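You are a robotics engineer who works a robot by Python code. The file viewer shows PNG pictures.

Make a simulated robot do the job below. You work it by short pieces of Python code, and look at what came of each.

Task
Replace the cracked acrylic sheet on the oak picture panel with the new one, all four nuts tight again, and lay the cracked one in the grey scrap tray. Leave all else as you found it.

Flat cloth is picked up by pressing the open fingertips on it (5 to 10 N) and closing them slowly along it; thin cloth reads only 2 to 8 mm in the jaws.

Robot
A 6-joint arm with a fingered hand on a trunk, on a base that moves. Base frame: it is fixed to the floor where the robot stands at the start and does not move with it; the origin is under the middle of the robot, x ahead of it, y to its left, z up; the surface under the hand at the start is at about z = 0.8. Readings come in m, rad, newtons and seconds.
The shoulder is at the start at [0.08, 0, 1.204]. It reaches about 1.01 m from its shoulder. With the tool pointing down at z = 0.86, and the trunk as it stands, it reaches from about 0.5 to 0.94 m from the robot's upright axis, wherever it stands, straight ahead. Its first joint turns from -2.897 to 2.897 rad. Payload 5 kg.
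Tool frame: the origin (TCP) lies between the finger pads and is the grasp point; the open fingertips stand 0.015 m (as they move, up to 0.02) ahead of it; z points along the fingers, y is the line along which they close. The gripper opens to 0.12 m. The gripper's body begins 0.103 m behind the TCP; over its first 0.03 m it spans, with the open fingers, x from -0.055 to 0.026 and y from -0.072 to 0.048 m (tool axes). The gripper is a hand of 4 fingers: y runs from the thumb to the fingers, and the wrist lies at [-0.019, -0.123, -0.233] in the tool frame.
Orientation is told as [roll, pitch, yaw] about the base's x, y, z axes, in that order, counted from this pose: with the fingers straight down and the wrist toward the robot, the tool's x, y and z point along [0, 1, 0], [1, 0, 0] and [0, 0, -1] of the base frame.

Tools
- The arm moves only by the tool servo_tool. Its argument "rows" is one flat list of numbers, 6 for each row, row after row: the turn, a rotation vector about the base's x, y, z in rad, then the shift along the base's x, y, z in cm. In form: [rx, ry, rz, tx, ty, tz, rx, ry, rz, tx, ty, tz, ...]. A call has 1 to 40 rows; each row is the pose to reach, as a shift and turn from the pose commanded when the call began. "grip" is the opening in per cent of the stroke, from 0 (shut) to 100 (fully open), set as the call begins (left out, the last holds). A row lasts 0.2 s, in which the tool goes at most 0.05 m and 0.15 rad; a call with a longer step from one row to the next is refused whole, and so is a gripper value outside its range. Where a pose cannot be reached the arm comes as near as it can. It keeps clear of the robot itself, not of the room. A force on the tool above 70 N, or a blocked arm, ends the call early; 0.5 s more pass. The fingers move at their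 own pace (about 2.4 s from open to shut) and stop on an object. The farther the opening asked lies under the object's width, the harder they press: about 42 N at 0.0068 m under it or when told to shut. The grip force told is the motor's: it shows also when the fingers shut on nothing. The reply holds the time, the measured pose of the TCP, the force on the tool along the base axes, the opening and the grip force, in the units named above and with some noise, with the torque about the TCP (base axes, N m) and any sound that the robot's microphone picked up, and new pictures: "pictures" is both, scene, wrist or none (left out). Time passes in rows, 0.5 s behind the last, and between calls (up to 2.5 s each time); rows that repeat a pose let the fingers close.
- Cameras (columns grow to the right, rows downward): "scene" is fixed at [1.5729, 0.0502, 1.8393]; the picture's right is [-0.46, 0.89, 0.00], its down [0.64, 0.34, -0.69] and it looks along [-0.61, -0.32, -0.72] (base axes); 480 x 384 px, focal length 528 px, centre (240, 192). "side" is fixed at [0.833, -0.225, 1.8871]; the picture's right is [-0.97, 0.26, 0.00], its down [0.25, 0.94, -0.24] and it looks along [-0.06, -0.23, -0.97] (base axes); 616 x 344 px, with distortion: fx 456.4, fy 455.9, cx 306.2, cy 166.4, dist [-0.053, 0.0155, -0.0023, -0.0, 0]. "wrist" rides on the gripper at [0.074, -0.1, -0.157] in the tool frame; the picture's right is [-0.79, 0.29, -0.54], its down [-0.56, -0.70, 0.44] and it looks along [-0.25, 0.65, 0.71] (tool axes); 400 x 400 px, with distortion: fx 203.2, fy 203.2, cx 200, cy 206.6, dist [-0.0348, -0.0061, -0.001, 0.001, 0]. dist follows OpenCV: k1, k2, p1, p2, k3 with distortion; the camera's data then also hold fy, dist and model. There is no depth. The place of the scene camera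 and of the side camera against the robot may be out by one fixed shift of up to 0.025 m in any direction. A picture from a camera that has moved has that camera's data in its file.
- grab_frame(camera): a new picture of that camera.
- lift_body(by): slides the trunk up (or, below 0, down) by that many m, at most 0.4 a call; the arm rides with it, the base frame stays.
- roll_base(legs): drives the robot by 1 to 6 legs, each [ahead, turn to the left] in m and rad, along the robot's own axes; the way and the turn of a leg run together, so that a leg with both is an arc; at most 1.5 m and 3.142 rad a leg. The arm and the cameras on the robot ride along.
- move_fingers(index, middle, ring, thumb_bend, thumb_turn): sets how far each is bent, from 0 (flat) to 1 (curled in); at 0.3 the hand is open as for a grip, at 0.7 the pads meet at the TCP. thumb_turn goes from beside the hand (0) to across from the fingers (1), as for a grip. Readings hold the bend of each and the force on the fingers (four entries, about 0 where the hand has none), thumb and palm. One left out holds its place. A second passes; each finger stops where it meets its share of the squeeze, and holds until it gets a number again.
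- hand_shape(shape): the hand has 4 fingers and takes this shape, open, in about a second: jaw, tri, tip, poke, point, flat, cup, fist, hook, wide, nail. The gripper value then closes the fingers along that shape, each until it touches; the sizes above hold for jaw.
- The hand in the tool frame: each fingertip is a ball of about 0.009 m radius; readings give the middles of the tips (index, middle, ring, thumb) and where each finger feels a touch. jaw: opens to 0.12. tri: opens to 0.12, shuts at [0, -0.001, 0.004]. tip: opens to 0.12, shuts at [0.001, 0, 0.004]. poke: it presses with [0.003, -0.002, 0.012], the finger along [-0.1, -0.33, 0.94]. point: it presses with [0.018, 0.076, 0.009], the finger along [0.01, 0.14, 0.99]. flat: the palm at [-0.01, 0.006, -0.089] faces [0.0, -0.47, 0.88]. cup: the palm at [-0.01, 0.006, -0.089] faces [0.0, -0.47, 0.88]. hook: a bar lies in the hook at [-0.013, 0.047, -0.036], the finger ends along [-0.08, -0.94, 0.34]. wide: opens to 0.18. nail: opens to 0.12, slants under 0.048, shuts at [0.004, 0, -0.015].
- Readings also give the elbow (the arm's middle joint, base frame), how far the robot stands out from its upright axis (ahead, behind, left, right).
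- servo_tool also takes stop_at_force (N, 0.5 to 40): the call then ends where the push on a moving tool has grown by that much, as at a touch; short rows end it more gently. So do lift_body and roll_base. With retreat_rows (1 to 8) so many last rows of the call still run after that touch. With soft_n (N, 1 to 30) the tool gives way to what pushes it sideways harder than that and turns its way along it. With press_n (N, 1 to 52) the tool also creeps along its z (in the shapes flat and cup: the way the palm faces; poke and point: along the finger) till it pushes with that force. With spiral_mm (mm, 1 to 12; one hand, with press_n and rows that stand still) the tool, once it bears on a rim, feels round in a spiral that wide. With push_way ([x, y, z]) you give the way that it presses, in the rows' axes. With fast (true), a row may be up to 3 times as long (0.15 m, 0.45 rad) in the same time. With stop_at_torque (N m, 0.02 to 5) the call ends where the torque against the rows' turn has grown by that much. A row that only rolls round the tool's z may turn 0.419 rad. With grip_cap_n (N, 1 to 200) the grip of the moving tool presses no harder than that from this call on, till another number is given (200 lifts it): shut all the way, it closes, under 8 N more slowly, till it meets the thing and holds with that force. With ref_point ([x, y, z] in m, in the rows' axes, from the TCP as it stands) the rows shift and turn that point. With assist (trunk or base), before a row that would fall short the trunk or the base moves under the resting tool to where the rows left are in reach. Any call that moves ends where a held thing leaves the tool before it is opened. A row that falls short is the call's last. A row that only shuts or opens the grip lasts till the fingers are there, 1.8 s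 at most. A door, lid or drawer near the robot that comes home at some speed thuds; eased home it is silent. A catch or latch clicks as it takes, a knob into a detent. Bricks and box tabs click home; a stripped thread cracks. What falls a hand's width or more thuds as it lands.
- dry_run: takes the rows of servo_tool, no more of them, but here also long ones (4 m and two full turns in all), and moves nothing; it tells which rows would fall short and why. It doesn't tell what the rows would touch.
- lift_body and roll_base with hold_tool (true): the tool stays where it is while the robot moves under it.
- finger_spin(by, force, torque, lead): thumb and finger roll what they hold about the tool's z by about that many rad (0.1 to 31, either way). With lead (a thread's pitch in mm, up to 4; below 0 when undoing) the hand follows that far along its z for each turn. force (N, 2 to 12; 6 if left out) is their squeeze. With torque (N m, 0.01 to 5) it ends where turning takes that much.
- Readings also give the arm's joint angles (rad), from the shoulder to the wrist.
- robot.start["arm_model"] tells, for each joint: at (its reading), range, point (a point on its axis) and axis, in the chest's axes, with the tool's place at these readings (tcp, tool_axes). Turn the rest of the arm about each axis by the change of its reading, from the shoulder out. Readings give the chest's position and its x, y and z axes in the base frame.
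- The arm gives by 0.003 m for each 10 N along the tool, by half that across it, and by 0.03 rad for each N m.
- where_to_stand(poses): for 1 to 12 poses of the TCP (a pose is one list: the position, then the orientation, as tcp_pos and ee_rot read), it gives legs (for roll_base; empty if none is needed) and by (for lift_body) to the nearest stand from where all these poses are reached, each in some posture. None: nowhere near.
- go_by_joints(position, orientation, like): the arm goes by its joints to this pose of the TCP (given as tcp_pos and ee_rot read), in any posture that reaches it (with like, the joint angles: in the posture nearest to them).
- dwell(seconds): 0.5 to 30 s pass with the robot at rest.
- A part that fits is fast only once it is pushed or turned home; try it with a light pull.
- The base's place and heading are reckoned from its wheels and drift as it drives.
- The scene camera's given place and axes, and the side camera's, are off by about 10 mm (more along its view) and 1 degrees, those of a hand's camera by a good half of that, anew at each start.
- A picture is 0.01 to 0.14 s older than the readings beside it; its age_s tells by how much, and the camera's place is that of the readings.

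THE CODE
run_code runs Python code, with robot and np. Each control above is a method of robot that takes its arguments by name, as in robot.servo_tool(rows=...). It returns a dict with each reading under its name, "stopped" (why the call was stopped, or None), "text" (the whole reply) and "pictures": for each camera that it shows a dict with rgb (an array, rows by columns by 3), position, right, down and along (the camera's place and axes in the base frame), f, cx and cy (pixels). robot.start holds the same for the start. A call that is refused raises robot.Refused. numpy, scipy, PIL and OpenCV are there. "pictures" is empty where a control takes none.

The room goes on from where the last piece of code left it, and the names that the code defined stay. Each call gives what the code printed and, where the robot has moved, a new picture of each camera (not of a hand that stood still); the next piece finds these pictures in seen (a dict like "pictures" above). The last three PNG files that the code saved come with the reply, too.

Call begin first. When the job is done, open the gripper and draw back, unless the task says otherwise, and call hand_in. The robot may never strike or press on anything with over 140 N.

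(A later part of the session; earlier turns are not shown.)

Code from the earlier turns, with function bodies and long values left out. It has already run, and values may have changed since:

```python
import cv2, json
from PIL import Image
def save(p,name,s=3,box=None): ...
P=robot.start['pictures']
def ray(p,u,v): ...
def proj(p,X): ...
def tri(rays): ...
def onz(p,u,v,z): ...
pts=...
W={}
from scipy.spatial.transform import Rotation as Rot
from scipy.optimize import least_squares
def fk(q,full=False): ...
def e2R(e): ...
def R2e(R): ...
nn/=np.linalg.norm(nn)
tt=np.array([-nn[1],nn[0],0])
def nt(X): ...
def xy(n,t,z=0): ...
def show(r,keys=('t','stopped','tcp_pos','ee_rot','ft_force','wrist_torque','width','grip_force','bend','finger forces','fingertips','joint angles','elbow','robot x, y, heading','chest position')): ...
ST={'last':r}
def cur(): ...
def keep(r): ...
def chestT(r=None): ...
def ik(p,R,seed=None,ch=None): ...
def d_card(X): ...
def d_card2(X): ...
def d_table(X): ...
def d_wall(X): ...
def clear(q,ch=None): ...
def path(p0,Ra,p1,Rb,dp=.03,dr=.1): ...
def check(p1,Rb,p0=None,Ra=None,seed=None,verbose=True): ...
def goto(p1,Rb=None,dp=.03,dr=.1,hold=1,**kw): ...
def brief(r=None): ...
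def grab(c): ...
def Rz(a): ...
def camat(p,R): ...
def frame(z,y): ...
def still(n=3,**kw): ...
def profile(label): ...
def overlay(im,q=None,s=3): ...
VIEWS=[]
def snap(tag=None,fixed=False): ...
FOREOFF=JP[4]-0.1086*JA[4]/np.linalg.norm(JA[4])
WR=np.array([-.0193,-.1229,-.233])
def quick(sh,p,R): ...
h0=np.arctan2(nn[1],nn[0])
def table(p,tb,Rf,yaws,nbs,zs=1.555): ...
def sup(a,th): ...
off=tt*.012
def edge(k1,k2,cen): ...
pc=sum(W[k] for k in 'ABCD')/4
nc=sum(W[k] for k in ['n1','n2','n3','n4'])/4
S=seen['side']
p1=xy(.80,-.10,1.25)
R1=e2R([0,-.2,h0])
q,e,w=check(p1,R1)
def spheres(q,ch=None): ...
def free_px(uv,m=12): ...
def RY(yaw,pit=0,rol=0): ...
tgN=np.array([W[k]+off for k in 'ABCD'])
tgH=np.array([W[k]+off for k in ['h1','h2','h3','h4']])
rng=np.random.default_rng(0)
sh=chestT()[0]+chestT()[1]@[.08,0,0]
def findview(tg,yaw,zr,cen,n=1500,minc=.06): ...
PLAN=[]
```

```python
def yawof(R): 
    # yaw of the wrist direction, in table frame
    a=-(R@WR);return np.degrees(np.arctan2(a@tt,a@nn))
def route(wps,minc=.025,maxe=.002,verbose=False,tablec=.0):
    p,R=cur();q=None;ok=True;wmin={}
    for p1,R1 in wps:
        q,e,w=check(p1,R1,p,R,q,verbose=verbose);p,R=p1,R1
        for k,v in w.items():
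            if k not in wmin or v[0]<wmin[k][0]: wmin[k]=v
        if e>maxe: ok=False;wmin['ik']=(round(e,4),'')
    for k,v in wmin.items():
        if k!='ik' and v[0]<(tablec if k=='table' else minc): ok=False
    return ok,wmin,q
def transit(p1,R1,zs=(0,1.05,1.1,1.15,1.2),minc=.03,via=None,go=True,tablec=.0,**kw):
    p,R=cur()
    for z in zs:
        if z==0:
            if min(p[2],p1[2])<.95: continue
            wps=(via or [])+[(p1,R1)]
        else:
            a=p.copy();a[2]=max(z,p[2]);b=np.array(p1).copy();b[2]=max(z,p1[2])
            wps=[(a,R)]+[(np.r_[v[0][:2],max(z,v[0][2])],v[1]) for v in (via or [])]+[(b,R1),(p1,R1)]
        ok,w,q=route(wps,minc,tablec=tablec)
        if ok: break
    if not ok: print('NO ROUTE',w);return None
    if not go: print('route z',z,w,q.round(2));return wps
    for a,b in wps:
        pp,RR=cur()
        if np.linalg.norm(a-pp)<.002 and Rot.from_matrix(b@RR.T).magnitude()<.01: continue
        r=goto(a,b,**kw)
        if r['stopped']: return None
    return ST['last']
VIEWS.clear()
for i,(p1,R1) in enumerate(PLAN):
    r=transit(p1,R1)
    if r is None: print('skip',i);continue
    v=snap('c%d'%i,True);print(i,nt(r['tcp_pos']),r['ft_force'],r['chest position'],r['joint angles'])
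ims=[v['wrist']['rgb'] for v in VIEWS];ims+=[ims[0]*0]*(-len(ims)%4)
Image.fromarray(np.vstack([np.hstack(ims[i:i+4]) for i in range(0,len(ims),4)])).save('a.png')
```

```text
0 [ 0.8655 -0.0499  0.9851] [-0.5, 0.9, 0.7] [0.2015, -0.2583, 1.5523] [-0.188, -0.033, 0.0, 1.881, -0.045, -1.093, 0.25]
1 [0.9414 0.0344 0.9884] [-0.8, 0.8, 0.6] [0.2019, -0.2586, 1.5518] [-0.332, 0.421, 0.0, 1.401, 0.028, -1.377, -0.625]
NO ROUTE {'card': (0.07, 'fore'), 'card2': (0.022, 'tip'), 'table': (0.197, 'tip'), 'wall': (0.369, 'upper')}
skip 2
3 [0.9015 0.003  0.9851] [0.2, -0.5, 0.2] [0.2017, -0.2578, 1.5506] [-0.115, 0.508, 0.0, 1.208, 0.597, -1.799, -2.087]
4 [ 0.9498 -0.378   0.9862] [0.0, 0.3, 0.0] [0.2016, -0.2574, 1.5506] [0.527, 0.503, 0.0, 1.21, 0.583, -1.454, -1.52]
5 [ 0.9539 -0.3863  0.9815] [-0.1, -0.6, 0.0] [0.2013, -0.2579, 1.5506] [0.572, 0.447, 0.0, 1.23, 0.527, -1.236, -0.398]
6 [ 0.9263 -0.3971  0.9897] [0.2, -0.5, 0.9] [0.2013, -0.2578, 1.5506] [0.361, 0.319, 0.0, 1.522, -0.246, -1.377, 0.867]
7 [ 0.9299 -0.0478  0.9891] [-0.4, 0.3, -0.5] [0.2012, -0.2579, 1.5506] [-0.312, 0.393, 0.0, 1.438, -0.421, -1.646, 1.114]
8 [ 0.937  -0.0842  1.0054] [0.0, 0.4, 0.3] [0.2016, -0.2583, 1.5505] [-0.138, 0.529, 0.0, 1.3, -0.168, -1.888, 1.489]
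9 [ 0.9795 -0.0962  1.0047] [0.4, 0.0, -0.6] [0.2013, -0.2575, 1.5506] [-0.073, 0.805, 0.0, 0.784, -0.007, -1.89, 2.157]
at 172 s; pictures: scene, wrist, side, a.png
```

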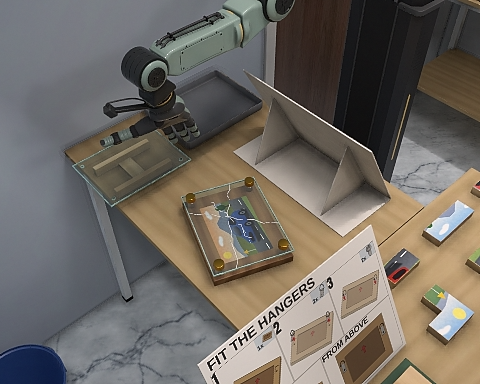

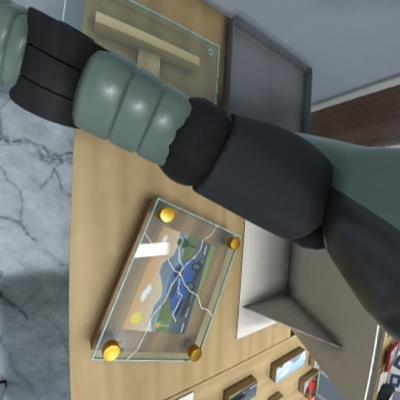

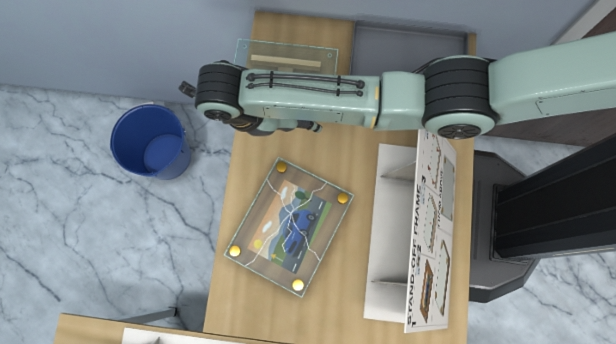

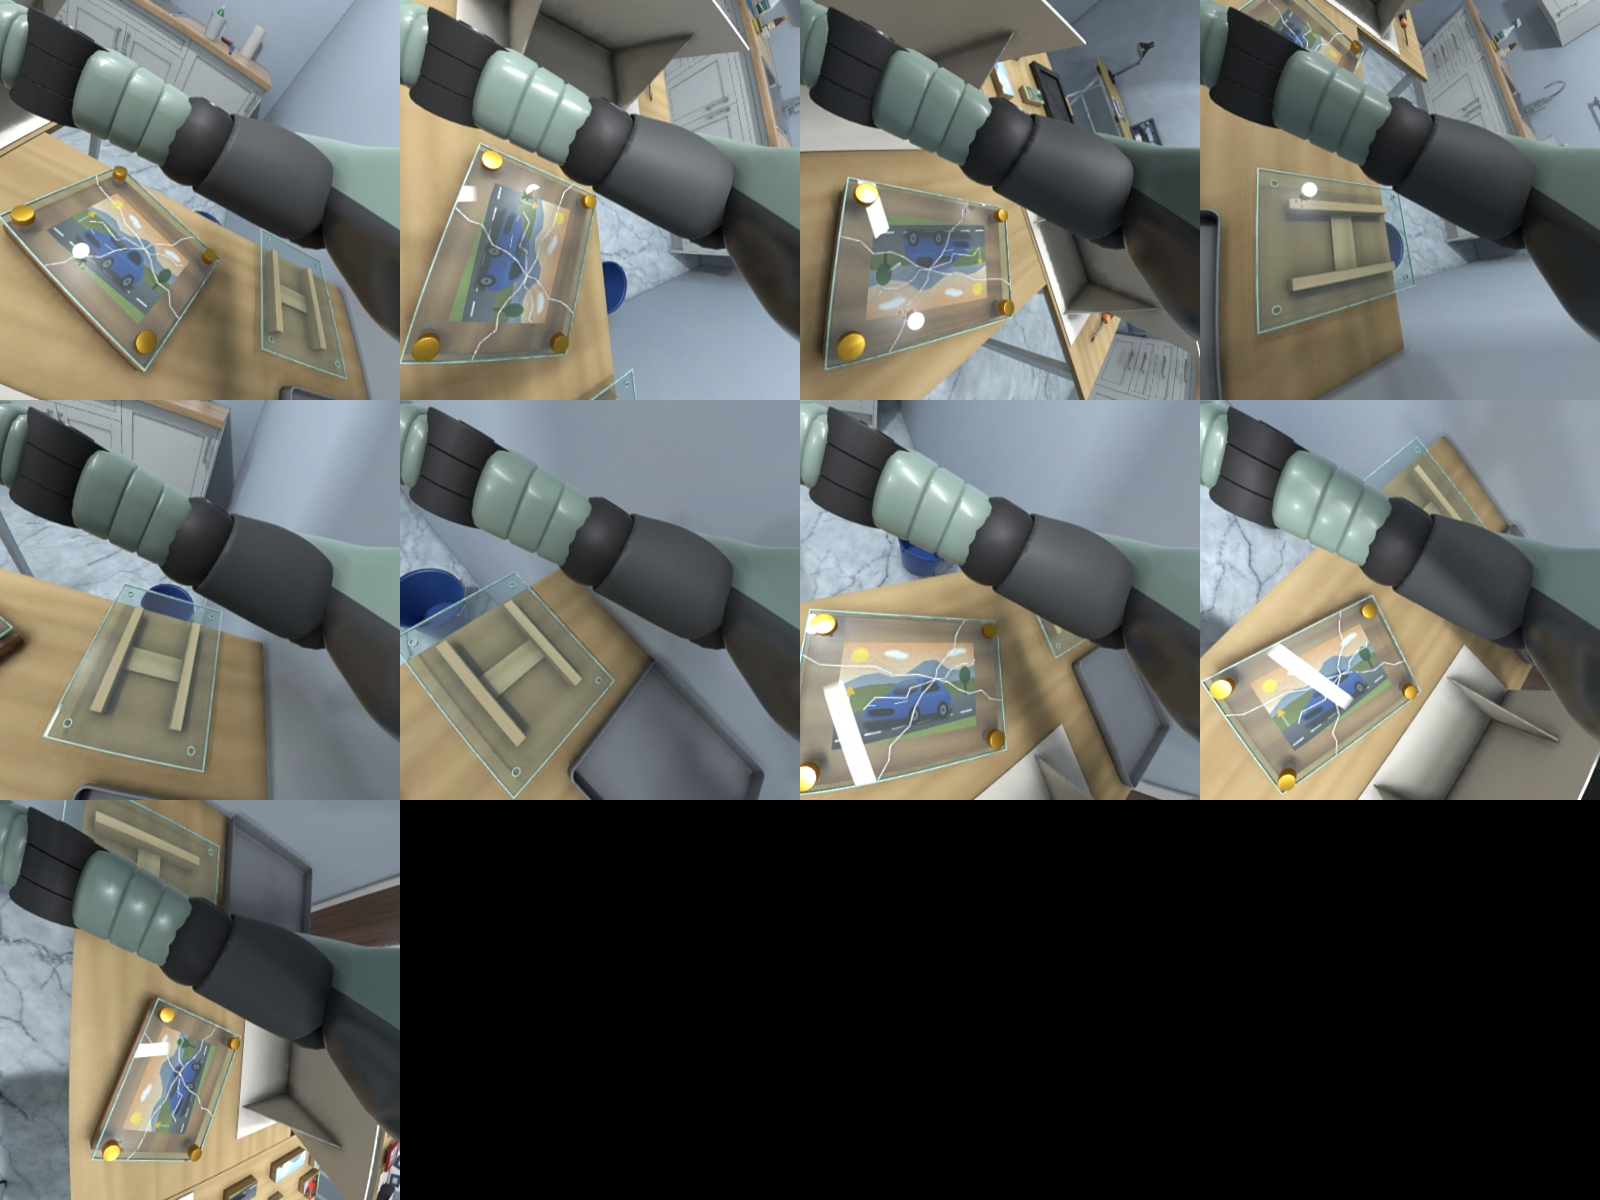

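```python
from scipy.ndimage import map_coordinates,gaussian_filter
CAL={'w':np.zeros(6)}
def wcam(im,c=None):
    c=CAL['w'] if c is None else c
    M=np.stack([im['right'],im['down'],im['along']],1);d={k:v for k,v in im.items()}
    d['position']=np.array(im['position'])+M@c[:3];M=M@Rot.from_rotvec(c[3:6]).as_matrix()
    d.update(right=M[:,0],down=M[:,1],along=M[:,2]);return d
def rect(x,dim):  # x: cx,cy,z,yaw,(tilt_u,tilt_v) ; u long axis
    R=Rz(x[3])
    if len(x)>4: R=R@Rot.from_rotvec([x[4],x[5],0]).as_matrix()
    return np.array(x[:3])+np.array([[-1,-1,0],[-1,1,0],[1,1,0],[1,-1,0]])*np.r_[dim[0]/2,dim[1]/2,0]@R.T
# old: u from A to D side, v from A to B  -> corners A,B,C,D ; new: u=+n, v=+t -> n2,n3,n4,n1
OBS={0:{'oD':(120,167),'oA':(218,259),'oB':(144,370),'n4':(261,228),'n3':(260,348),'n2':(346,378)},
1:{'oC':(80,144),'oD':(196,196),'oA':(166,354)},2:{'oB':(48,179),'oC':(208,209),'oD':(213,313),'oA':(26,369)},
3:{'n3':(58,169),'n2':(59,332),'n1':(213,285)},4:{'n4':(125,185),'n1':(222,211),'n2':(203,371),'n3':(45,336)},5:{'n1':(116,172),'n2':(213,281),'n3':(114,397)},
6:{'oD':(10,210),'oA':(196,221),'oB':(206,348)},7:{'oA':(172,197),'oB':(220,293),'oC':(82,393)},8:{'oA':(158,199),'oB':(241,236),'oC':(199,361),'oD':(91,360)}}
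names=['oA','oB','oC','oD','n2','n3','n4','n1']
def model(x): return np.vstack([rect(x[6:10],x[14:16]),rect(x[10:14],x[14:16])])
def res(x):
    M=model(x);o=[]
    for i,d in OBS.items():
        c=wcam(VIEWS[i]['wrist'],x[:6])
        for k,uv in d.items(): o+=list(proj(c,M[names.index(k)])[0]-uv)
    return np.r_[o,x[:3]/.006,x[3:6]/.012]
ad=W['D']-W['A']
x0=np.r_[np.zeros(6),pc[:2],.85,np.arctan2(ad[1],ad[0]),nc[:2],.835,h0,.256,.196]
o_=least_squares(res,x0);XB=o_.x;print(XB,np.sqrt(np.mean(o_.fun**2)))
def cyan(im):
    f=im['rgb'].astype(float);return gaussian_filter((f[...,1]+f[...,2])/2-.6*f[...,0],.6)
def edgepts(c,corn,F=None,w=3.,n=24,mask=None,thr=8):
    F=cyan(c) if F is None else F;out=[]
    for e in range(4):
        a,b=corn[e],corn[(e+1)%4]
        for s in np.linspace(.12,.88,n):
            X=a+(b-a)*s
            if (X-c['position'])@c['along']<.03: continue
            u,u2=proj(c,[X,X+(b-a)*.01]);d=u2-u;d/=np.linalg.norm(d);nr=np.array([-d[1],d[0]])
            if not(6<u[0]<F.shape[1]-6 and 6<u[1]<F.shape[0]-6): continue
            if mask is not None and not mask(u): continue
            ss=np.arange(-w-2,w+2.01,.25)
            pr=np.mean([map_coordinates(F,[u[1]+nr[1]*ss+d[1]*k,u[0]+nr[0]*ss+d[0]*k],order=1) for k in (-2,-1,0,1,2)],0)
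            rid=pr[8:-8]-np.maximum(pr[:-16],pr[16:]);rid2=pr[8:-8]-(pr[:-16]+pr[16:])/2;j=rid2.argmax()
            if rid[j]<thr or j in(0,len(rid)-1): continue
            y0,y1,y2=rid2[j-1:j+2];dj=.5*(y0-y2)/(y0-2*y1+y2-1e-9)
            out.append((e,s,u+nr*(ss[8+j]+dj*.25),nr))
    return out
def eres(c,corn,E):
    if not E: return np.zeros(0)
    X=np.array([corn[e]+(corn[(e+1)%4]-corn[e])*s for e,s,_,_ in E]);U=proj(c,X)
    return np.sum((U-np.array([e[2] for e in E]))*np.array([e[3] for e in E]),1)
for it in range(3):
    M=model(XB);EE=[]
    for v in VIEWS:
        c=wcam(v['wrist'],XB[:6]);EE.append([edgepts(c,M[k:k+4],mask=lambda u:free_px(u,4)[0]) for k in (0,4)])
    def res2(x):
        M=model(x);o=[]
        for v,E in zip(VIEWS,EE):
            c=wcam(v['wrist'],x[:6]);o+=[eres(c,M[:4],E[0]),eres(c,M[4:],E[1])]
        return np.r_[np.concatenate(o),x[:3]/.006,x[3:6]/.012]
    o_=least_squares(res2,XB,loss='soft_l1',f_scale=.5);XB=o_.x;print(XB,np.sqrt(np.mean(o_.fun**2)),len(o_.fun))
CAL['w']=XB[:6].copy()
for k,X in zip(names,model(XB)): print(k,nt(X),nt(X)-nt(W[k]))
for v,E in zip(VIEWS,EE):
    c=wcam(v['wrist']);M=model(XB);print([ (len(E[j]),round(float(np.sqrt(np.mean(eres(c,M[4*j:4*j+4],E[j])**2))),2)) for j in (0,1) if E[j]])
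```

```text
[ 0.0047  0.0049  0.005   0.0034 -0.0106  0.0044  0.8555 -0.3234  0.8478  0.8605  0.792  -0.6869  0.8325 -0.3492  0.2609  0.1992] 0.8959159024812037
[ 0.0029  0.0066  0.0073  0.0044 -0.0071  0.002   0.8555 -0.3236  0.8471  0.8603  0.792  -0.6864  0.8329 -0.346   0.2596  0.1987] 0.3666472447830148 815
[ 0.0028  0.0066  0.0074  0.0043 -0.007   0.002   0.8555 -0.3237  0.8471  0.8603  0.792  -0.6865  0.8328 -0.346   0.2595  0.1987] 0.3655441113905078 806
[ 0.0028  0.0066  0.0075  0.0043 -0.007   0.002   0.8555 -0.3236  0.847   0.8604  0.792  -0.6864  0.8328 -0.346   0.2595  0.1987] 0.3671265067083933 808
oA [ 0.9662 -0.1391  0.847 ] [0.0113 0.0344 0.0005]
oB [ 0.7784 -0.0745  0.847 ] [ 0.0066  0.0278 -0.0124]
oC [0.8628 0.1709 0.847 ] [ 0.0014  0.032  -0.0091]
oD [1.0507 0.1063 0.847 ] [ 0.0058  0.038  -0.0032]
n2 [ 0.8634 -0.4482  0.8328] [ 0.0174  0.0294 -0.0084]
n3 [ 0.8568 -0.2497  0.8328] [ 0.0119  0.0309 -0.0044]
n4 [ 1.1162 -0.2411  0.8328] [ 0.016   0.0376 -0.0024]
n1 [ 1.1228 -0.4397  0.8328] [0.0202 0.0421 0.0022]
[(74, 0.51), (67, 0.18)]
[(76, 0.52), (8, 0.36)]
[(83, 0.49)]
[(63, 0.26)]
[(74, 0.33)]
[(91, 0.17)]
[(67, 0.36), (19, 0.4)]
[(94, 0.2)]
[(86, 0.39)]
at 172 s; pictures: none, as the robot has not moved
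```

```python
MB=model(XB);pix={k:(np.array(a)/3-.33,np.array(b)/3-.33) for k,(a,b) in pts.items()}
FIX={}
for j,nm in enumerate(['scene','side']):
    im=P[nm];U=np.array([pix[k][j] for k in names])
    o_=least_squares(lambda c:np.r_[(proj(wcam(im,c),MB)-U).ravel(),c[:3]/.05,c[3:]/.05],np.zeros(6));c6=o_.x
    for it in range(3):
        c=wcam(im,c6);E=[edgepts(c,MB[k:k+4],n=40,w=2.) for k in (0,4)]
        o_=least_squares(lambda x:np.r_[eres(wcam(im,x),MB[:4],E[0]),eres(wcam(im,x),MB[4:],E[1]),x[:3]/.05,x[3:]/.05],c6,loss='soft_l1',f_scale=.5);c6=o_.x
    print(nm,c6,np.sqrt(np.mean(o_.fun**2)),len(o_.fun));CAL[nm]=c6;FIX[nm]=wcam(im,c6);print(FIX[nm]['position']-im['position'])
W2={}
for k,(a,b) in pix.items():
    X,e=tri([ray(FIX['scene'],*a),ray(FIX['side'],*b)]);W2[k]=X;print(k,nt(X),e)
# check with the hand
v=VIEWS[0];p=np.array(v['r']['tcp_pos']);R=e2R(v['r']['ee_rot']);T=p+np.array(v['r']['fingertips'])@R.T
tl=[]
for nm in ['scene','side']:
    out=cv2.resize(v[nm]['rgb'],None,fx=4,fy=4,interpolation=cv2.INTER_CUBIC);U=(proj(FIX[nm],T)+.5)*4
    for u in U: cv2.circle(out,tuple(int(a) for a in u),18,(255,0,0),1)
    c=U.mean(0).astype(int);tl.append(out[max(0,c[1]-300):max(0,c[1]-300)+600,c[0]-300:c[0]+300])
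Image.fromarray(np.hstack(tl)).save('a.png')
```

```text
scene [ 0.0365  0.0137 -0.0192 -0.0099 -0.0165 -0.0051] 0.12552498150932243 310
[0.0035 0.0431 0.0045]
side [-0.0031  0.0264 -0.0166 -0.0044 -0.0088 -0.0318] 0.15805553613836557 278
[0.0107 0.0278 0.0097]
A [ 0.9545 -0.1147  0.8546] [0.0009, 0.0009]
B [ 0.8017 -0.0627  0.8535] [0.0002, 0.0002]
C [0.8749 0.1467 0.8566] [0.0, 0.0]
D [1.0264 0.094  0.8557] [0.0008, 0.0008]
oA [ 0.9655 -0.1398  0.8399] [0.0002, 0.0002]
oB [ 0.7768 -0.0753  0.845 ] [0.0001, 0.0001]
oC [0.8623 0.1721 0.8444] [0.0001, 0.0001]
oD [1.0504 0.1066 0.8456] [0.0006, 0.0006]
n1 [ 1.1217 -0.4401  0.833 ] [0.0001, 0.0001]
n2 [ 0.863  -0.4486  0.8337] [0.0005, 0.0005]
n3 [ 0.8565 -0.2518  0.827 ] [0.0007, 0.0007]
n4 [ 1.1146 -0.2388  0.8349] [0.0011, 0.0011]
h1 [ 1.1021 -0.4203  0.834 ] [0.0002, 0.0002]
h2 [ 0.8817 -0.4302  0.8301] [0.0002, 0.0002]
h3 [ 0.877  -0.2681  0.8331] [0.0001, 0.0001]
h4 [ 1.0972 -0.2607  0.8318] [0.0001, 0.0001]
t1 [ 0.8284 -0.5376  0.8327] [0.0003, 0.0003]
t2 [ 0.5347 -0.5483  0.8328] [0.0003, 0.0003]
t3 [ 0.5274 -0.3184  0.8305] [0.0011, 0.0011]
t4 [ 0.8211 -0.3058  0.8312] [0.0002, 0.0002]
cardtop1 [ 0.686  -0.2254  1.0646] [0.0012, 0.0012]
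cardtop2 [0.6746 0.1961 1.0655] [0.0005, 0.0005]
cb1 [ 0.7264 -0.221   0.8046] [0.0, 0.0]
cb2 [0.7138 0.198  0.8039] [0.0003, 0.0003]
tablecorner [ 1.1001 -0.5481  0.7996] [0.0002, 0.0002]
at 172 s; pictures: a.png
```

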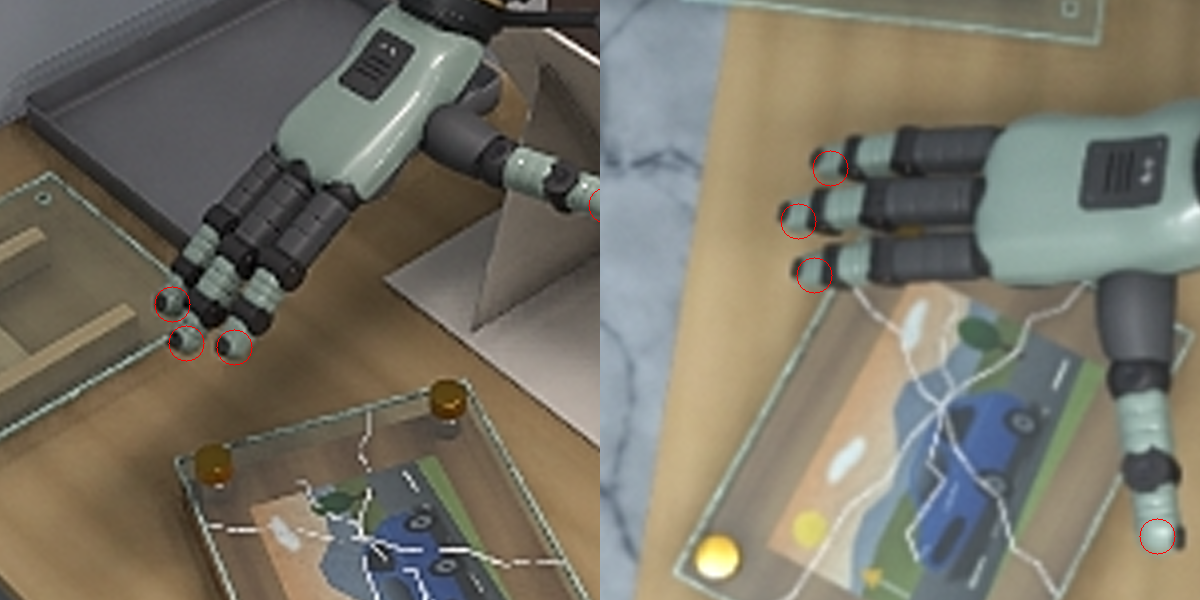

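```python
h0=float(XB[13])-0.002;nn=np.array([np.cos(h0),np.sin(h0),0]);tt=np.array([-nn[1],nn[0],0]);ORG=np.zeros(3)
def nt(X): X=np.array(X,float)-ORG;return np.array([X@nn,X@tt,X[2]])
def xy(n,t,z=0): return ORG+n*nn+t*tt+np.array([0,0,z])
for k in W2: print(k,nt(W2[k]),end='; ')
print()
Cs,Ss=FIX['scene'],FIX['side']
for nm,c,(u,v),z in [('near edge',Ss,(1428,100),.8),('near edge',Ss,(1400,1020),.8),('far',Ss,(610,995),.8),('wall',Ss,(680,325),0),('wall',Ss,(1430,405),0),('seam',Ss,(880,1030),.8),('card2',Cs,(1114,676),1.065),('card2',Cs,(593,1095),1.065),('cardfoot',Ss,(1369,457),.805),('cardfoot',Ss,(1342,985),.805),('leg',Cs,(382,903),0)]:
    print(nm,nt(onz(c,u/3-.33,v/3-.33,z)))
def zon(c,u,v,X):
    o,d=ray(c,u,v);s=(X[:2]-o[:2])@d[:2]/(d[:2]@d[:2]);Y=o+s*d;return Y[2],np.linalg.norm(Y[:2]-X[:2])
for nm,(u,v),k in [('panel top D',(357,935),3),('bottom D',(357,968),3),('top C',(985,728),2),('bottom C',(985,768),2)]:
    print(nm,zon(Cs,170+u/8-.44,165+v/8-.44,MB[k]),onz(Cs,170+u/8-.44,165+v/8-.44,.8)-MB[k])
b=ST['last']['robot x, y, heading'];print('base',nt([b[0],b[1],0]),b[2]-h0)
save(VIEWS[8]['wrist'],'a.png',7,(80,185,260,375));save(VIEWS[6]['wrist'],'b.png',7,(130,200,230,380))
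```

```text
A [ 0.9504 -0.1442  0.8546]; B [ 0.7994 -0.0876  0.8535]; C [0.879  0.1195 0.8566]; D [1.0288 0.0621 0.8557]; oA [ 0.9606 -0.1697  0.8399]; oB [ 0.7741 -0.0993  0.845 ]; oC [0.8672 0.1452 0.8444]; oD [1.0532 0.0739 0.8456]; n1 [ 1.1075 -0.4747  0.833 ]; n2 [ 0.8486 -0.4752  0.8337]; n3 [ 0.8483 -0.2783  0.827 ]; n4 [ 1.1066 -0.2733  0.8349]; h1 [ 1.0885 -0.4543  0.834 ]; h2 [ 0.8679 -0.4574  0.8301]; h3 [ 0.8683 -0.2952  0.8331]; h4 [ 1.0886 -0.2946  0.8318]; t1 [ 0.8113 -0.563   0.8327]; t2 [ 0.5174 -0.5646  0.8328]; t3 [ 0.5173 -0.3346  0.8305]; t4 [ 0.8112 -0.3311  0.8312]; cardtop1 [ 0.6786 -0.2466  1.0646]; cardtop2 [0.6804 0.175  1.0655]; cb1 [ 0.7192 -0.2434  0.8046]; cb2 [0.7196 0.1757 0.8039]; tablecorner [ 1.0826 -0.582   0.7996]; 
near edge [ 0.4832 -0.5859  0.8   ]
near edge [0.4799 0.1994 0.8   ]
far [1.0823 0.2508 0.8   ]
wall [ 1.2993 -0.5832  0.    ]
wall [ 0.1929 -0.5895  0.    ]
seam [0.874  0.2509 0.8   ]
card2 [0.8434 0.3063 1.065 ]
card2 [1.2639 0.3052 1.065 ]
cardfoot [ 0.5259 -0.2443  0.805 ]
cardfoot [0.5274 0.178  0.805 ]
leg [ 1.0529 -0.5332  0.    ]
panel top D (np.float64(0.8222969034662087), np.float64(0.0007422089796491943)) [-0.0127 -0.0077 -0.047 ]
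bottom D (np.float64(0.8053612927276237), np.float64(7.410731021809673e-06)) [-0.0029 -0.002  -0.047 ]
top C (np.float64(0.8242734484037537), np.float64(0.0007123266537790513)) [-0.0167 -0.0067 -0.047 ]
bottom C (np.float64(0.8043478252194338), np.float64(0.0005732721809255767)) [-0.0032 -0.0005 -0.047 ]
base [ 0.2813 -0.1769  0.    ] -0.030016801610550647
at 172 s; pictures: a.png, b.png
```

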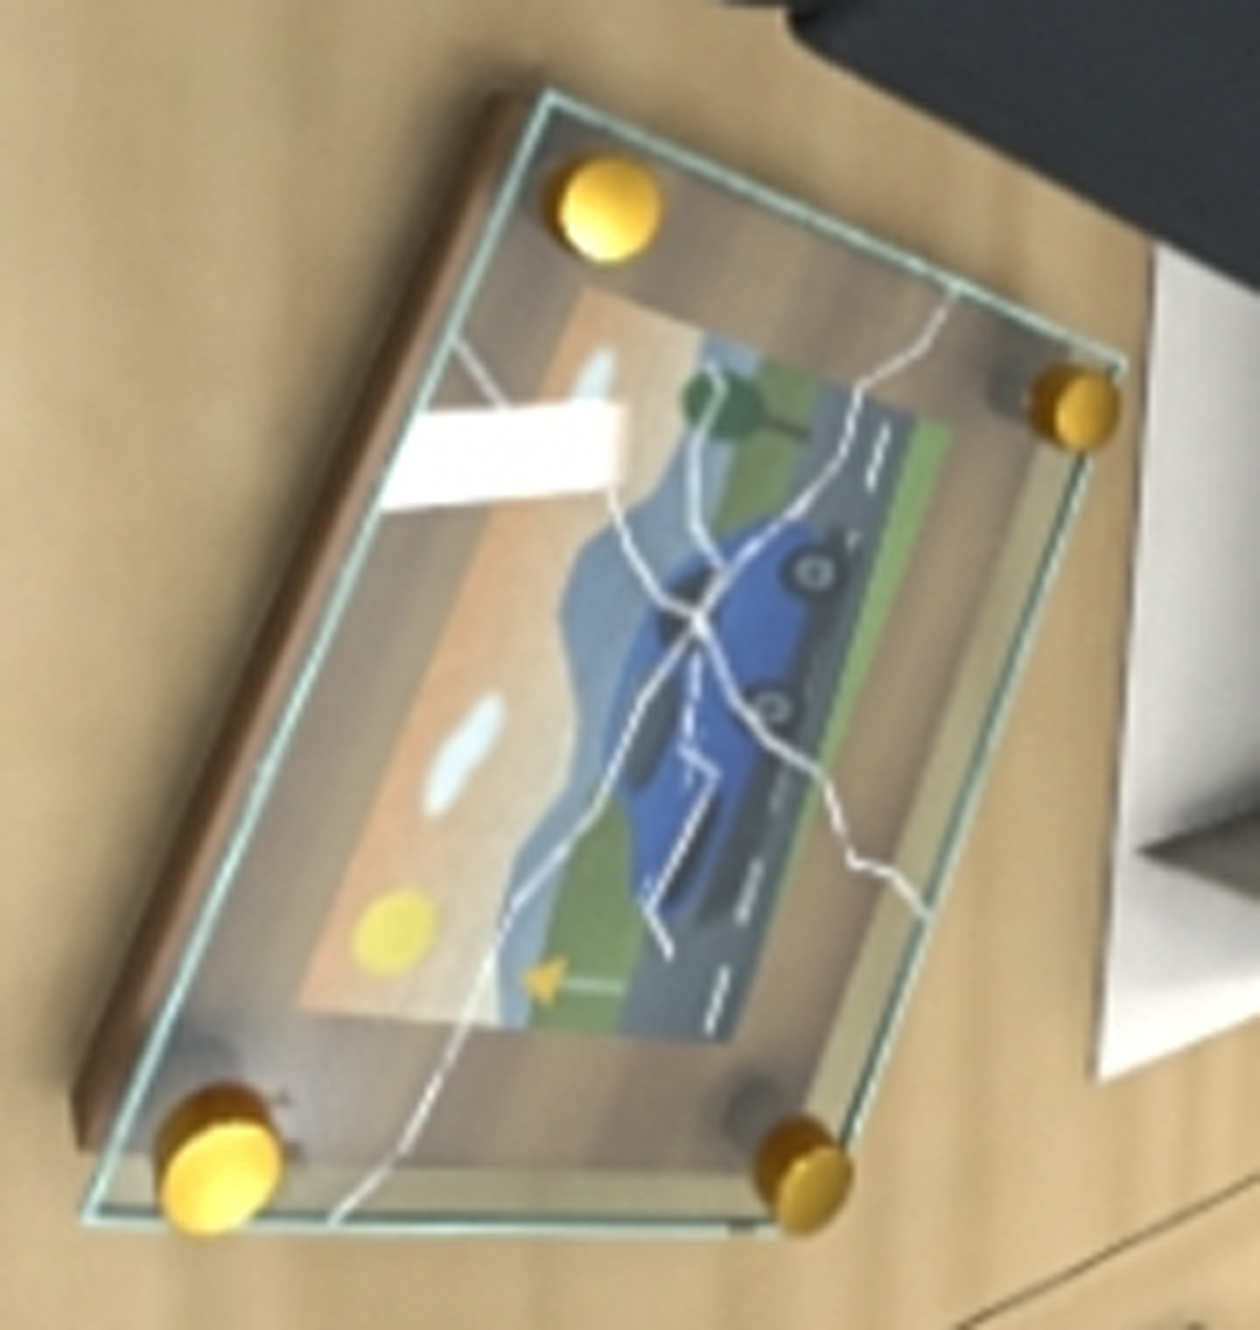

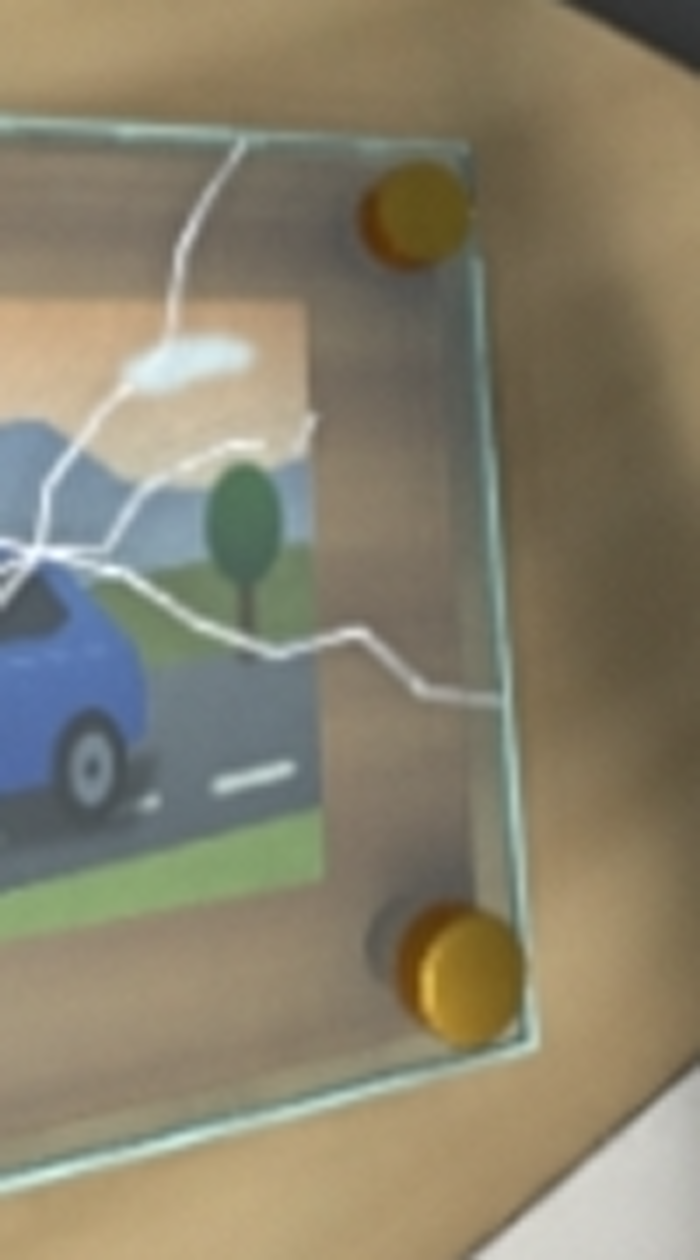

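```python
def NTZ(X): X=np.atleast_2d(X)-ORG;return X@nn,X@tt,X[:,2]
def d_card(X):
    N,T,Z=NTZ(X)
    tri_=np.array([[.522,.80],[.681,1.068],[.705,.80]])
    Pq=np.stack([N,Z],1);d=np.full(len(N),9.);ins=np.ones(len(N),bool)
    for i in range(3):
        a,b=tri_[i],tri_[(i+1)%3];e=b-a;s=np.clip((Pq-a)@e/(e@e),0,1)
        d=np.minimum(d,np.linalg.norm(Pq-a-s[:,None]*e,axis=1))
        ins&=(e[0]*(Pq-a)[:,1]-e[1]*(Pq-a)[:,0])<0
    d=np.where(ins,0,d);dt=np.maximum(0,np.maximum(-.247-T,T-.177))
    return np.hypot(d,dt)
def d_card2(X):
    N,T,Z=NTZ(X)
    return np.sqrt(np.maximum(0,np.maximum(.84-N,N-1.265))**2+np.maximum(0,np.maximum(.28-T,T-.46))**2+np.maximum(0,Z-1.068)**2)
def d_table(X):
    N,T,Z=NTZ(X);return np.hypot(np.maximum(0,np.maximum(.48-N,N-1.083)),np.maximum(0,Z-.803))
def d_wall(X): return NTZ(X)[1]+.586
def sat(im):
    f=im['rgb'].astype(float);f=gaussian_filter(f,(.5,.5,0));return (f[...,0]-f[...,2])/(f[...,0]+f[...,2]+10)
TH_=np.linspace(0,2*np.pi,72,endpoint=False)
def cylsup(c,x,y,r,z0,z1,dirs):
    ring=np.stack([x+r*np.cos(TH_),y+r*np.sin(TH_)],1)
    U=proj(c,np.vstack([np.c_[ring,np.full(72,z0)],np.c_[ring,np.full(72,z1)]]));S_=U@dirs.T
    return S_.max(0),U[S_.argmax(0)]
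DIRS=np.stack([np.cos(TH_[::3]),np.sin(TH_[::3])],1)
def nutedges(c,x,y,r,z0,z1,F=None,w=2.5,mask=None,thr=.05):
    F=sat(c) if F is None else F;s,U=cylsup(c,x,y,r,z0,z1,DIRS);out=[]
    for u,d in zip(U,DIRS):
        if not(4<u[0]<F.shape[1]-4 and 4<u[1]<F.shape[0]-4) or (mask and not mask(u)): continue
        ss=np.arange(-w-1,w+1.01,.25);pr=map_coordinates(F,[u[1]+d[1]*ss,u[0]+d[0]*ss],order=1);g=pr[:-8]-pr[8:];j=g.argmax()
        if g[j]<thr or j in(0,len(g)-1): continue
        out.append((d,(u+d*ss[j+4])@d))
    return out
def nres(c,x,y,r,z0,z1,E):
    if not E: return np.zeros(0)
    return cylsup(c,x,y,r,z0,z1,np.array([e[0] for e in E]))[0]-np.array([e[1] for e in E])
x=np.r_[rect(XB[6:10],(.22,.16))[:,:2].ravel(),.012,.847,.861];print(x)
cams=[wcam(v['wrist']) for v in VIEWS];Fs=[sat(c) for c in cams]
for it in range(3):
    EN=[[nutedges(c,*x[2*k:2*k+2],*x[8:],F=F,mask=lambda u:free_px(u,2)[0]) for k in range(4)] for c,F in zip(cams,Fs)]
    o_=least_squares(lambda x:np.concatenate([nres(c,*x[2*k:2*k+2],*x[8:],E[k]) for c,E in zip(cams,EN) for k in range(4)]),x,loss='soft_l1',f_scale=.4);x=o_.x
    print(x,np.sqrt(np.mean(o_.fun**2)),len(o_.fun))
NUT={k:x[2*i:2*i+2].copy() for i,k in enumerate('ABCD')};NR,NZ0,NZ1=x[8:]
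for a,b in ['AB','BC','CD','DA']: print(a,b,np.linalg.norm(NUT[a]-NUT[b]))
for k in NUT: print(k,nt(np.r_[NUT[k],0]))
```

```text
[ 0.8444 -0.4592  0.7231 -0.3548  0.8666 -0.1881  0.9879 -0.2924  0.012   0.847   0.861 ]
[ 0.8443 -0.4594  0.723  -0.3549  0.8664 -0.1888  0.9874 -0.2927  0.0121  0.8499  0.8598] 0.686158634056781 559
[ 0.8443 -0.4594  0.723  -0.3549  0.8665 -0.1888  0.9875 -0.2927  0.0122  0.85    0.8596] 0.662048482189049 559
[ 0.8443 -0.4594  0.7229 -0.355   0.8665 -0.1887  0.9875 -0.2927  0.0123  0.8501  0.8595] 0.6636282175500962 559
A B 0.1601155291911516
B C 0.2196469108163191
C D 0.15949044345845997
D A 0.21977660616204073
A [ 0.9503 -0.1439  0.    ]
B [ 0.8006 -0.0872  0.    ]
C [0.8789 0.1181 0.    ]
D [1.0281 0.0616 0.    ]
at 172 s; pictures: none, as the robot has not moved
```

```python
def shoulder(): c=chestT();return c[0]+c[1]@[.08,0,0]
print(nt(shoulder()),ST['last']['trunk travel left (down, up)'])
def yawtable(p,dn=0,yaws=range(-180,180,10),dz=0):
    row=[]
    for y in yaws:
        o=quick(shoulder()+nn*dn+[0,0,dz],p,RY(y));row.append('   .' if not o else '%4d'%(o[0]*1000))
    return ''.join(row)
print('       '+''.join('%4d'%y for y in range(-180,180,10)))
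for k in 'ABCD':
    for dn in [-.03,0,.03,.06]: print(k,'%5.2f'%dn,yawtable(np.r_[NUT[k],.862],dn,dz=.005))
    print()
for n_,t_ in [(.76,-.29),(.88,-.215),(.95,-.22),(1.02,-.2),(1.04,-.12),(.78,.06),(.78,.2),(.9,.21),(.97,.18),(.6,.215),(.6,-.29),(.5,0),(.86,-.53),(.95,-.53)]:
    print('%.2f %.2f'%(n_,t_));print('       ',yawtable(xy(n_,t_,.818),0,dz=.005))
```

```text
[ 0.3572 -0.1758  1.5506] [-0.831, 0.009]
       -180-170-160-150-140-130-120-110-100 -90 -80 -70 -60 -50 -40 -30 -20 -10   0  10  20  30  40  50  60  70  80  90 100 110 120 130 140 150 160 170
A -0.03    .   .   .   .   .   .   .   .   .   .   .  62  39  26  17  12   9   7   8  10  13  20  30  45  72   .   .   .   .   .   .   .   .   .   .   .
A  0.00    .   .   .   .   .   .   .   .   .   .  61  39  25  15   9   5   3   2   2   4   6  10  17  28  44  69   .   .   .   .   .   .   .   .   .   .
A  0.03    .   .   .   .   .   .   .   .  96  60  39  25  15   8   3   0  -1  -2  -1   0   0   4   9  17  28  44  67   .   .   .   .   .   .   .   .   .
A  0.06    .   .   .   .   .   .   .  89  60  40  25  14   7   2  -1  -3  -4  -4  -4  -4  -2   0   3   8  16  27  43  64  95   .   .   .   .   .   .   .

B -0.03    .   .   .   .  66  47  33  20  11   3  -1  -4  -7  -9 -19 -26 -30 -31 -30 -26 -25 -25 -25 -25 -25 -18  -4   6  13  23  35  49  67   .   .   .
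B  0.00   68  66  60  51  41  30  21  12   5   0  -4  -6  -8  -9 -19 -26 -30 -31 -30 -26 -25 -25 -25 -25 -25 -18  -4   0   6  13  22  31  41  51  60  66
B  0.03   44  42  39   .  27  19  12   6   1  -3  -5  -7  -8  -9 -19 -26 -30 -31 -30 -26 -25 -25 -25 -25 -25 -18  -5  -2   0   6  12  18  26  32  38  42
B  0.06    .   .   .   .   .   .   .   1  -2  -5  -6  -8  -8  -9 -19 -26 -30 -31 -30 -26 -25 -25 -25 -25 -25 -18  -7  -5  -2   0   4   9  14  19  23   .

C -0.03    .   .   .   .   .   .   .   .   .   .   .   .   .   .   8  12   6   3   2   1   2   4   7  13  21  33  53   .   .   .   .   .   .   .   .   .
C  0.00    .   .   .   .   .   .   .   .   .   .   .   .   .   4   8   7   3   0   0  -1  -1   0   2   6  12  21  34  53   .   .   .   .   .   .   .   .
C  0.03    .   .   .   .   .   .   .   .   .   .   .   .   5   4   8   4   0  -1  -3  -3  -3  -2  -1   1   6  12  21  35  54  84   .   .   .   .   .   .
C  0.06    .   .   .   .   .   .   .   .   .   .   .   9   5   4   6   1  -2  -3  -4  -5  -5  -4  -3  -1   1   5  12  22  35  54  81   .   .   .   .   .

D -0.03    .   .   .   .   .   .   .   .   .   .   .   .   .   .   .   .   .   .   .   .   .   .   .   .   .   .   .   .   .   .   .   .   .   .   .   .
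D  0.00    .   .   .   .   .   .   .   .   .   .   .   .   .   .   .   .   .   .   .  82   .   .   .   .   .   .   .   .   .   .   .   .   .   .   .   .
D  0.03    .   .   .   .   .   .   .   .   .   .   .   .   .   .   .   .  74  60  53  51  54  62  78   .   .   .   .   .   .   .   .   .   .   .   .   .
D  0.06    .   .   .   .   .   .   .   .   .   .   .   .   .   .  64  65  50  40  35  34  35  41  50  66  92   .   .   .   .   .   .   .   .   .   .   .

0.76 -0.29
          25  17   7  -2 -11 -20 -27 -32 -37 -34 -38 -36 -46 -45 -44 -37 -25 -25 -25 -25 -18   4  27  49  71  70  65  60  54  49  46  43  42  41  37  32
0.88 -0.21
           .   .   .   .   .   .   .   .  23   3 -10 -21 -27 -31 -33 -38 -33 -33 -33 -38 -31 -20 -10   0   8  23  46   .   .   .   .   .   .   .   .   .
0.95 -0.22
           .   .   .   .   .   .   .   .   .   .   .  29   9  -2 -10 -15 -18 -19 -17 -14  -7   3  21  51   .   .   .   .   .   .   .   .   .   .   .   .
1.02 -0.20
           .   .   .   .   .   .   .   .   .   .   .   .   .   .   .  47  36  33  37  49   .   .   .   .   .   .   .   .   .   .   .   .   .   .   .   .
1.04 -0.12
           .   .   .   .   .   .   .   .   .   .   .   .   .   .   .   .   .   .   .   .   .   .   .   .   .   .   .   .   .   .   .   .   .   .   .   .
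0.78 0.06
           .   .   .   .   .   .   .   .   . -10 -25 -37 -37 -42 -46 -45 -44 -44 -44 -45 -46 -45 -36 -38 -37 -34 -33 -26 -18  -6   8  27   .   .   .   .
0.78 0.20
           .   .   .   .   .   .   .   .   .   .   .   .   .   .  19   8  -5 -21 -41 -45 -46 -45 -37 -36 -36 -31 -25 -11   5   .   .   .   .   .   .   .
0.90 0.21
           .   .   .   .   .   .   .   .   .   .   .   .   .   .   .   .   .   .   .   3   3   7  16   .   .   .   .   .   .   .   .   .   .   .   .   .
0.97 0.18
           .   .   .   .   .   .   .   .   .   .   .   .   .   .   .   .   .   .   .   .   .   .   .   .   .   .   .   .   .   .   .   .   .   .   .   .
0.60 0.21
         -18   .   .   .   .   .   .   .   .   .  69  68  66  62  59  54  50  44  39  33  28  21  13   5  -4 -13 -23 -33 -38 -42 -46 -43 -41 -34 -33 -28
0.60 -0.29
           .   . -42 -43 -46 -40 -29 -19 -18 -25 -25 -25 -10   9  28  43  49  54  59  64  68  71  73  74  74  73  71  68  64  58  50   .   .   .   .   .
0.50 0.00
          -4 -14   .   .   .   .   .   .   .   .  37  55  75  95 114 124 125 125 123 119 114 107  99  91  81  72  62  52  43  35  27  20   9   1  -4  -5
0.86 -0.53
           .   .   .   .   .   .   .   .   .  62  58  63  63  54  44  33  22  10  -9   .   .   .   .   .   .   .   .   .   .   .   .   .   .   .   .   .
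0.95 -0.53
           .   .   .   .   .   .   .   .   .   .   .   .   .   .   .   .   .   .   .   .   .   .   .   .   .   .   .   .   .   .   .   .   .   .   .   .
at 172 s; pictures: none, as the robot has not moved
```

```python
def bestik(p,R,ch=None,seeds=None):
    out=[]
    for s in seeds or [[0,.5,0,1.2,0,-1.4,j7] for j7 in(-2.6,-1.3,0,1.3,2.6)]:
        q,e=ik(p,R,s,ch)
        if e<1e-3 and not any(np.abs(q-a).max()<.05 for a in out): out.append(q)
    return out
def rep(nm,p,R,dn=0,zc=1.556):
    c=chestT();ch=(np.r_[(c[0]+nn*dn)[:2],zc],c[1]);qs=bestik(p,R,ch)
    if not qs: print(nm,'unreachable')
    for q in qs:
        w=clear(q,ch);print(nm,q.round(2),{k:v for k,v in w.items() if k!='table' and v[0]<.09})
sav=ST['last']['fingertips'];ST['last']['fingertips']=[[0,.03,.004],[0,-.03,.004],[0,.05,-.035]]
dn=.035
for k,ys in [('A',[-90,75]),('B',[160,-160]),('C',[100,105]),('D',[10,30])]:
    for y in ys: rep('%s %d'%(k,y),np.r_[NUT[k],.862],RY(y),dn)
for n_,t_,y in [(.57,-.29,30),(.63,-.29,40),(.69,-.29,60),(.745,-.275,80),(.785,-.27,85)]: rep('park %.2f'%n_,xy(n_,t_,.818),RY(y),dn)
MB=model(XB);mDA=(MB[0]+MB[3])/2;aDA=(MB[1]-MB[0])/np.linalg.norm(MB[1]-MB[0]);mNL=(MB[5]+MB[6])/2
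for th in [30,50]:
    for zc in [1.556,1.5,1.45,1.4,1.35]:
        rep('DA %d %.2f'%(th,zc),mDA+aDA*.012,sup(aDA,th),dn,zc);rep('  NL %d %.2f'%(th,zc),mNL-tt*.012,sup(-tt,th),dn,zc)
for zc in [1.556,1.45]: rep('tray',xy(.664,-.365,.85),sup(-tt,65),dn,zc)
ST['last']['fingertips']=sav
```

```text
A -90 [-0.31  0.55  0.    0.73 -0.62 -1.5   1.97] {'card': (0.057, 'fore')}
A 75 [ 0.14  0.52  0.    0.79  0.67 -1.3  -1.66] {'card': (0.051, 'fore')}
B 160 [-0.15  0.45  0.    0.91  0.3  -1.93 -2.65] {'card': (0.036, 'fore')}
B -160 unreachable
C 100 [-0.35  0.53  0.    0.77  0.67 -1.26 -1.62] {'card': (0.051, 'fore')}
C 105 [-0.35  0.58  0.    0.68  0.68 -1.29 -1.72] {'card': (0.063, 'fore'), 'card2': (0.089, 'palm')}
D 10 [-0.39  0.52  0.    0.78 -0.18 -0.67  0.29] {'card': (0.049, 'fore')}
D 30 [-0.32  0.56  0.    0.72  0.23 -0.66 -0.38] {'card': (0.059, 'fore')}
park 0.57 [ 1.14 -0.38  0.    1.73  0.64 -1.47 -1.8 ] {'card': (0.003, 'palm')}
park 0.63 [ 0.9  -0.26  0.    1.64  0.65 -1.45 -1.73] {'card': (-0.003, 'palm')}
park 0.69 [ 0.71 -0.06  0.    1.46  0.63 -1.56 -1.85] {'card': (-0.005, 'palm')}
park 0.74 [ 0.54  0.13  0.    1.24  0.59 -1.64 -2.01] {'card': (0.033, 'palm')}
park 0.79 [ 0.47  0.25  0.    1.08  0.59 -1.61 -2.04] {'card': (0.039, 'fore')}
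DA 30 1.56 unreachable
  NL 30 1.56 unreachable
DA 30 1.50 unreachable
  NL 30 1.50 [-0.08  0.84  0.    0.21 -0.45 -1.11 -1.31] {}
  NL 30 1.50 [-0.08  0.84  0.    0.21  2.69  1.11  1.83] {}
DA 30 1.45 unreachable
  NL 30 1.45 [-0.08  0.65  0.    0.76 -0.4  -1.44 -1.46] {'card': (-0.004, 'fore')}
DA 30 1.40 unreachable
  NL 30 1.40 [-0.08  0.61  0.    0.97 -0.4  -1.6  -1.53] {'card': (-0.045, 'fore')}
DA 30 1.35 unreachable
  NL 30 1.35 [-0.08  0.61  0.    1.13 -0.41 -1.74 -1.59] {'card': (-0.049, 'upper')}
  NL 30 1.35 [-0.08  0.61  0.    1.13  2.73  1.74  1.55] {'card': (-0.049, 'upper')}
DA 50 1.56 unreachable
  NL 50 1.56 unreachable
DA 50 1.50 unreachable
  NL 50 1.50 [ 0.06  0.69  0.    0.64 -0.05 -1.32 -1.65] {'card': (0.054, 'fore')}
DA 50 1.45 [-0.17  0.85  0.    0.53  0.03 -1.42  0.5 ] {'card': (0.062, 'fore')}
  NL 50 1.45 [ 0.06  0.63  0.    0.9  -0.05 -1.52 -1.66] {'card': (-0.009, 'fore')}
DA 50 1.40 [-0.17  0.79  0.    0.79  0.03 -1.63  0.51] {'card': (-0.004, 'fore')}
  NL 50 1.40 [ 0.06  0.61  0.    1.07 -0.05 -1.68 -1.67] {'card': (-0.045, 'fore')}
DA 50 1.35 [-0.17  0.78  0.    0.95  0.03 -1.78  0.51] {'card': (-0.025, 'upper')}
  NL 50 1.35 [ 0.06  0.62  0.    1.2  -0.05 -1.82 -1.68] {'card': (-0.05, 'upper')}
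tray [ 0.58 -0.06  0.    1.64  0.17 -1.7  -2.16] {'card': (0.026, 'palm')}
tray [ 0.58 -0.05  0.    1.94  0.19 -2.01 -2.11] {'card': (0.026, 'palm')}
at 172 s; pictures: none, as the robot has not moved
```

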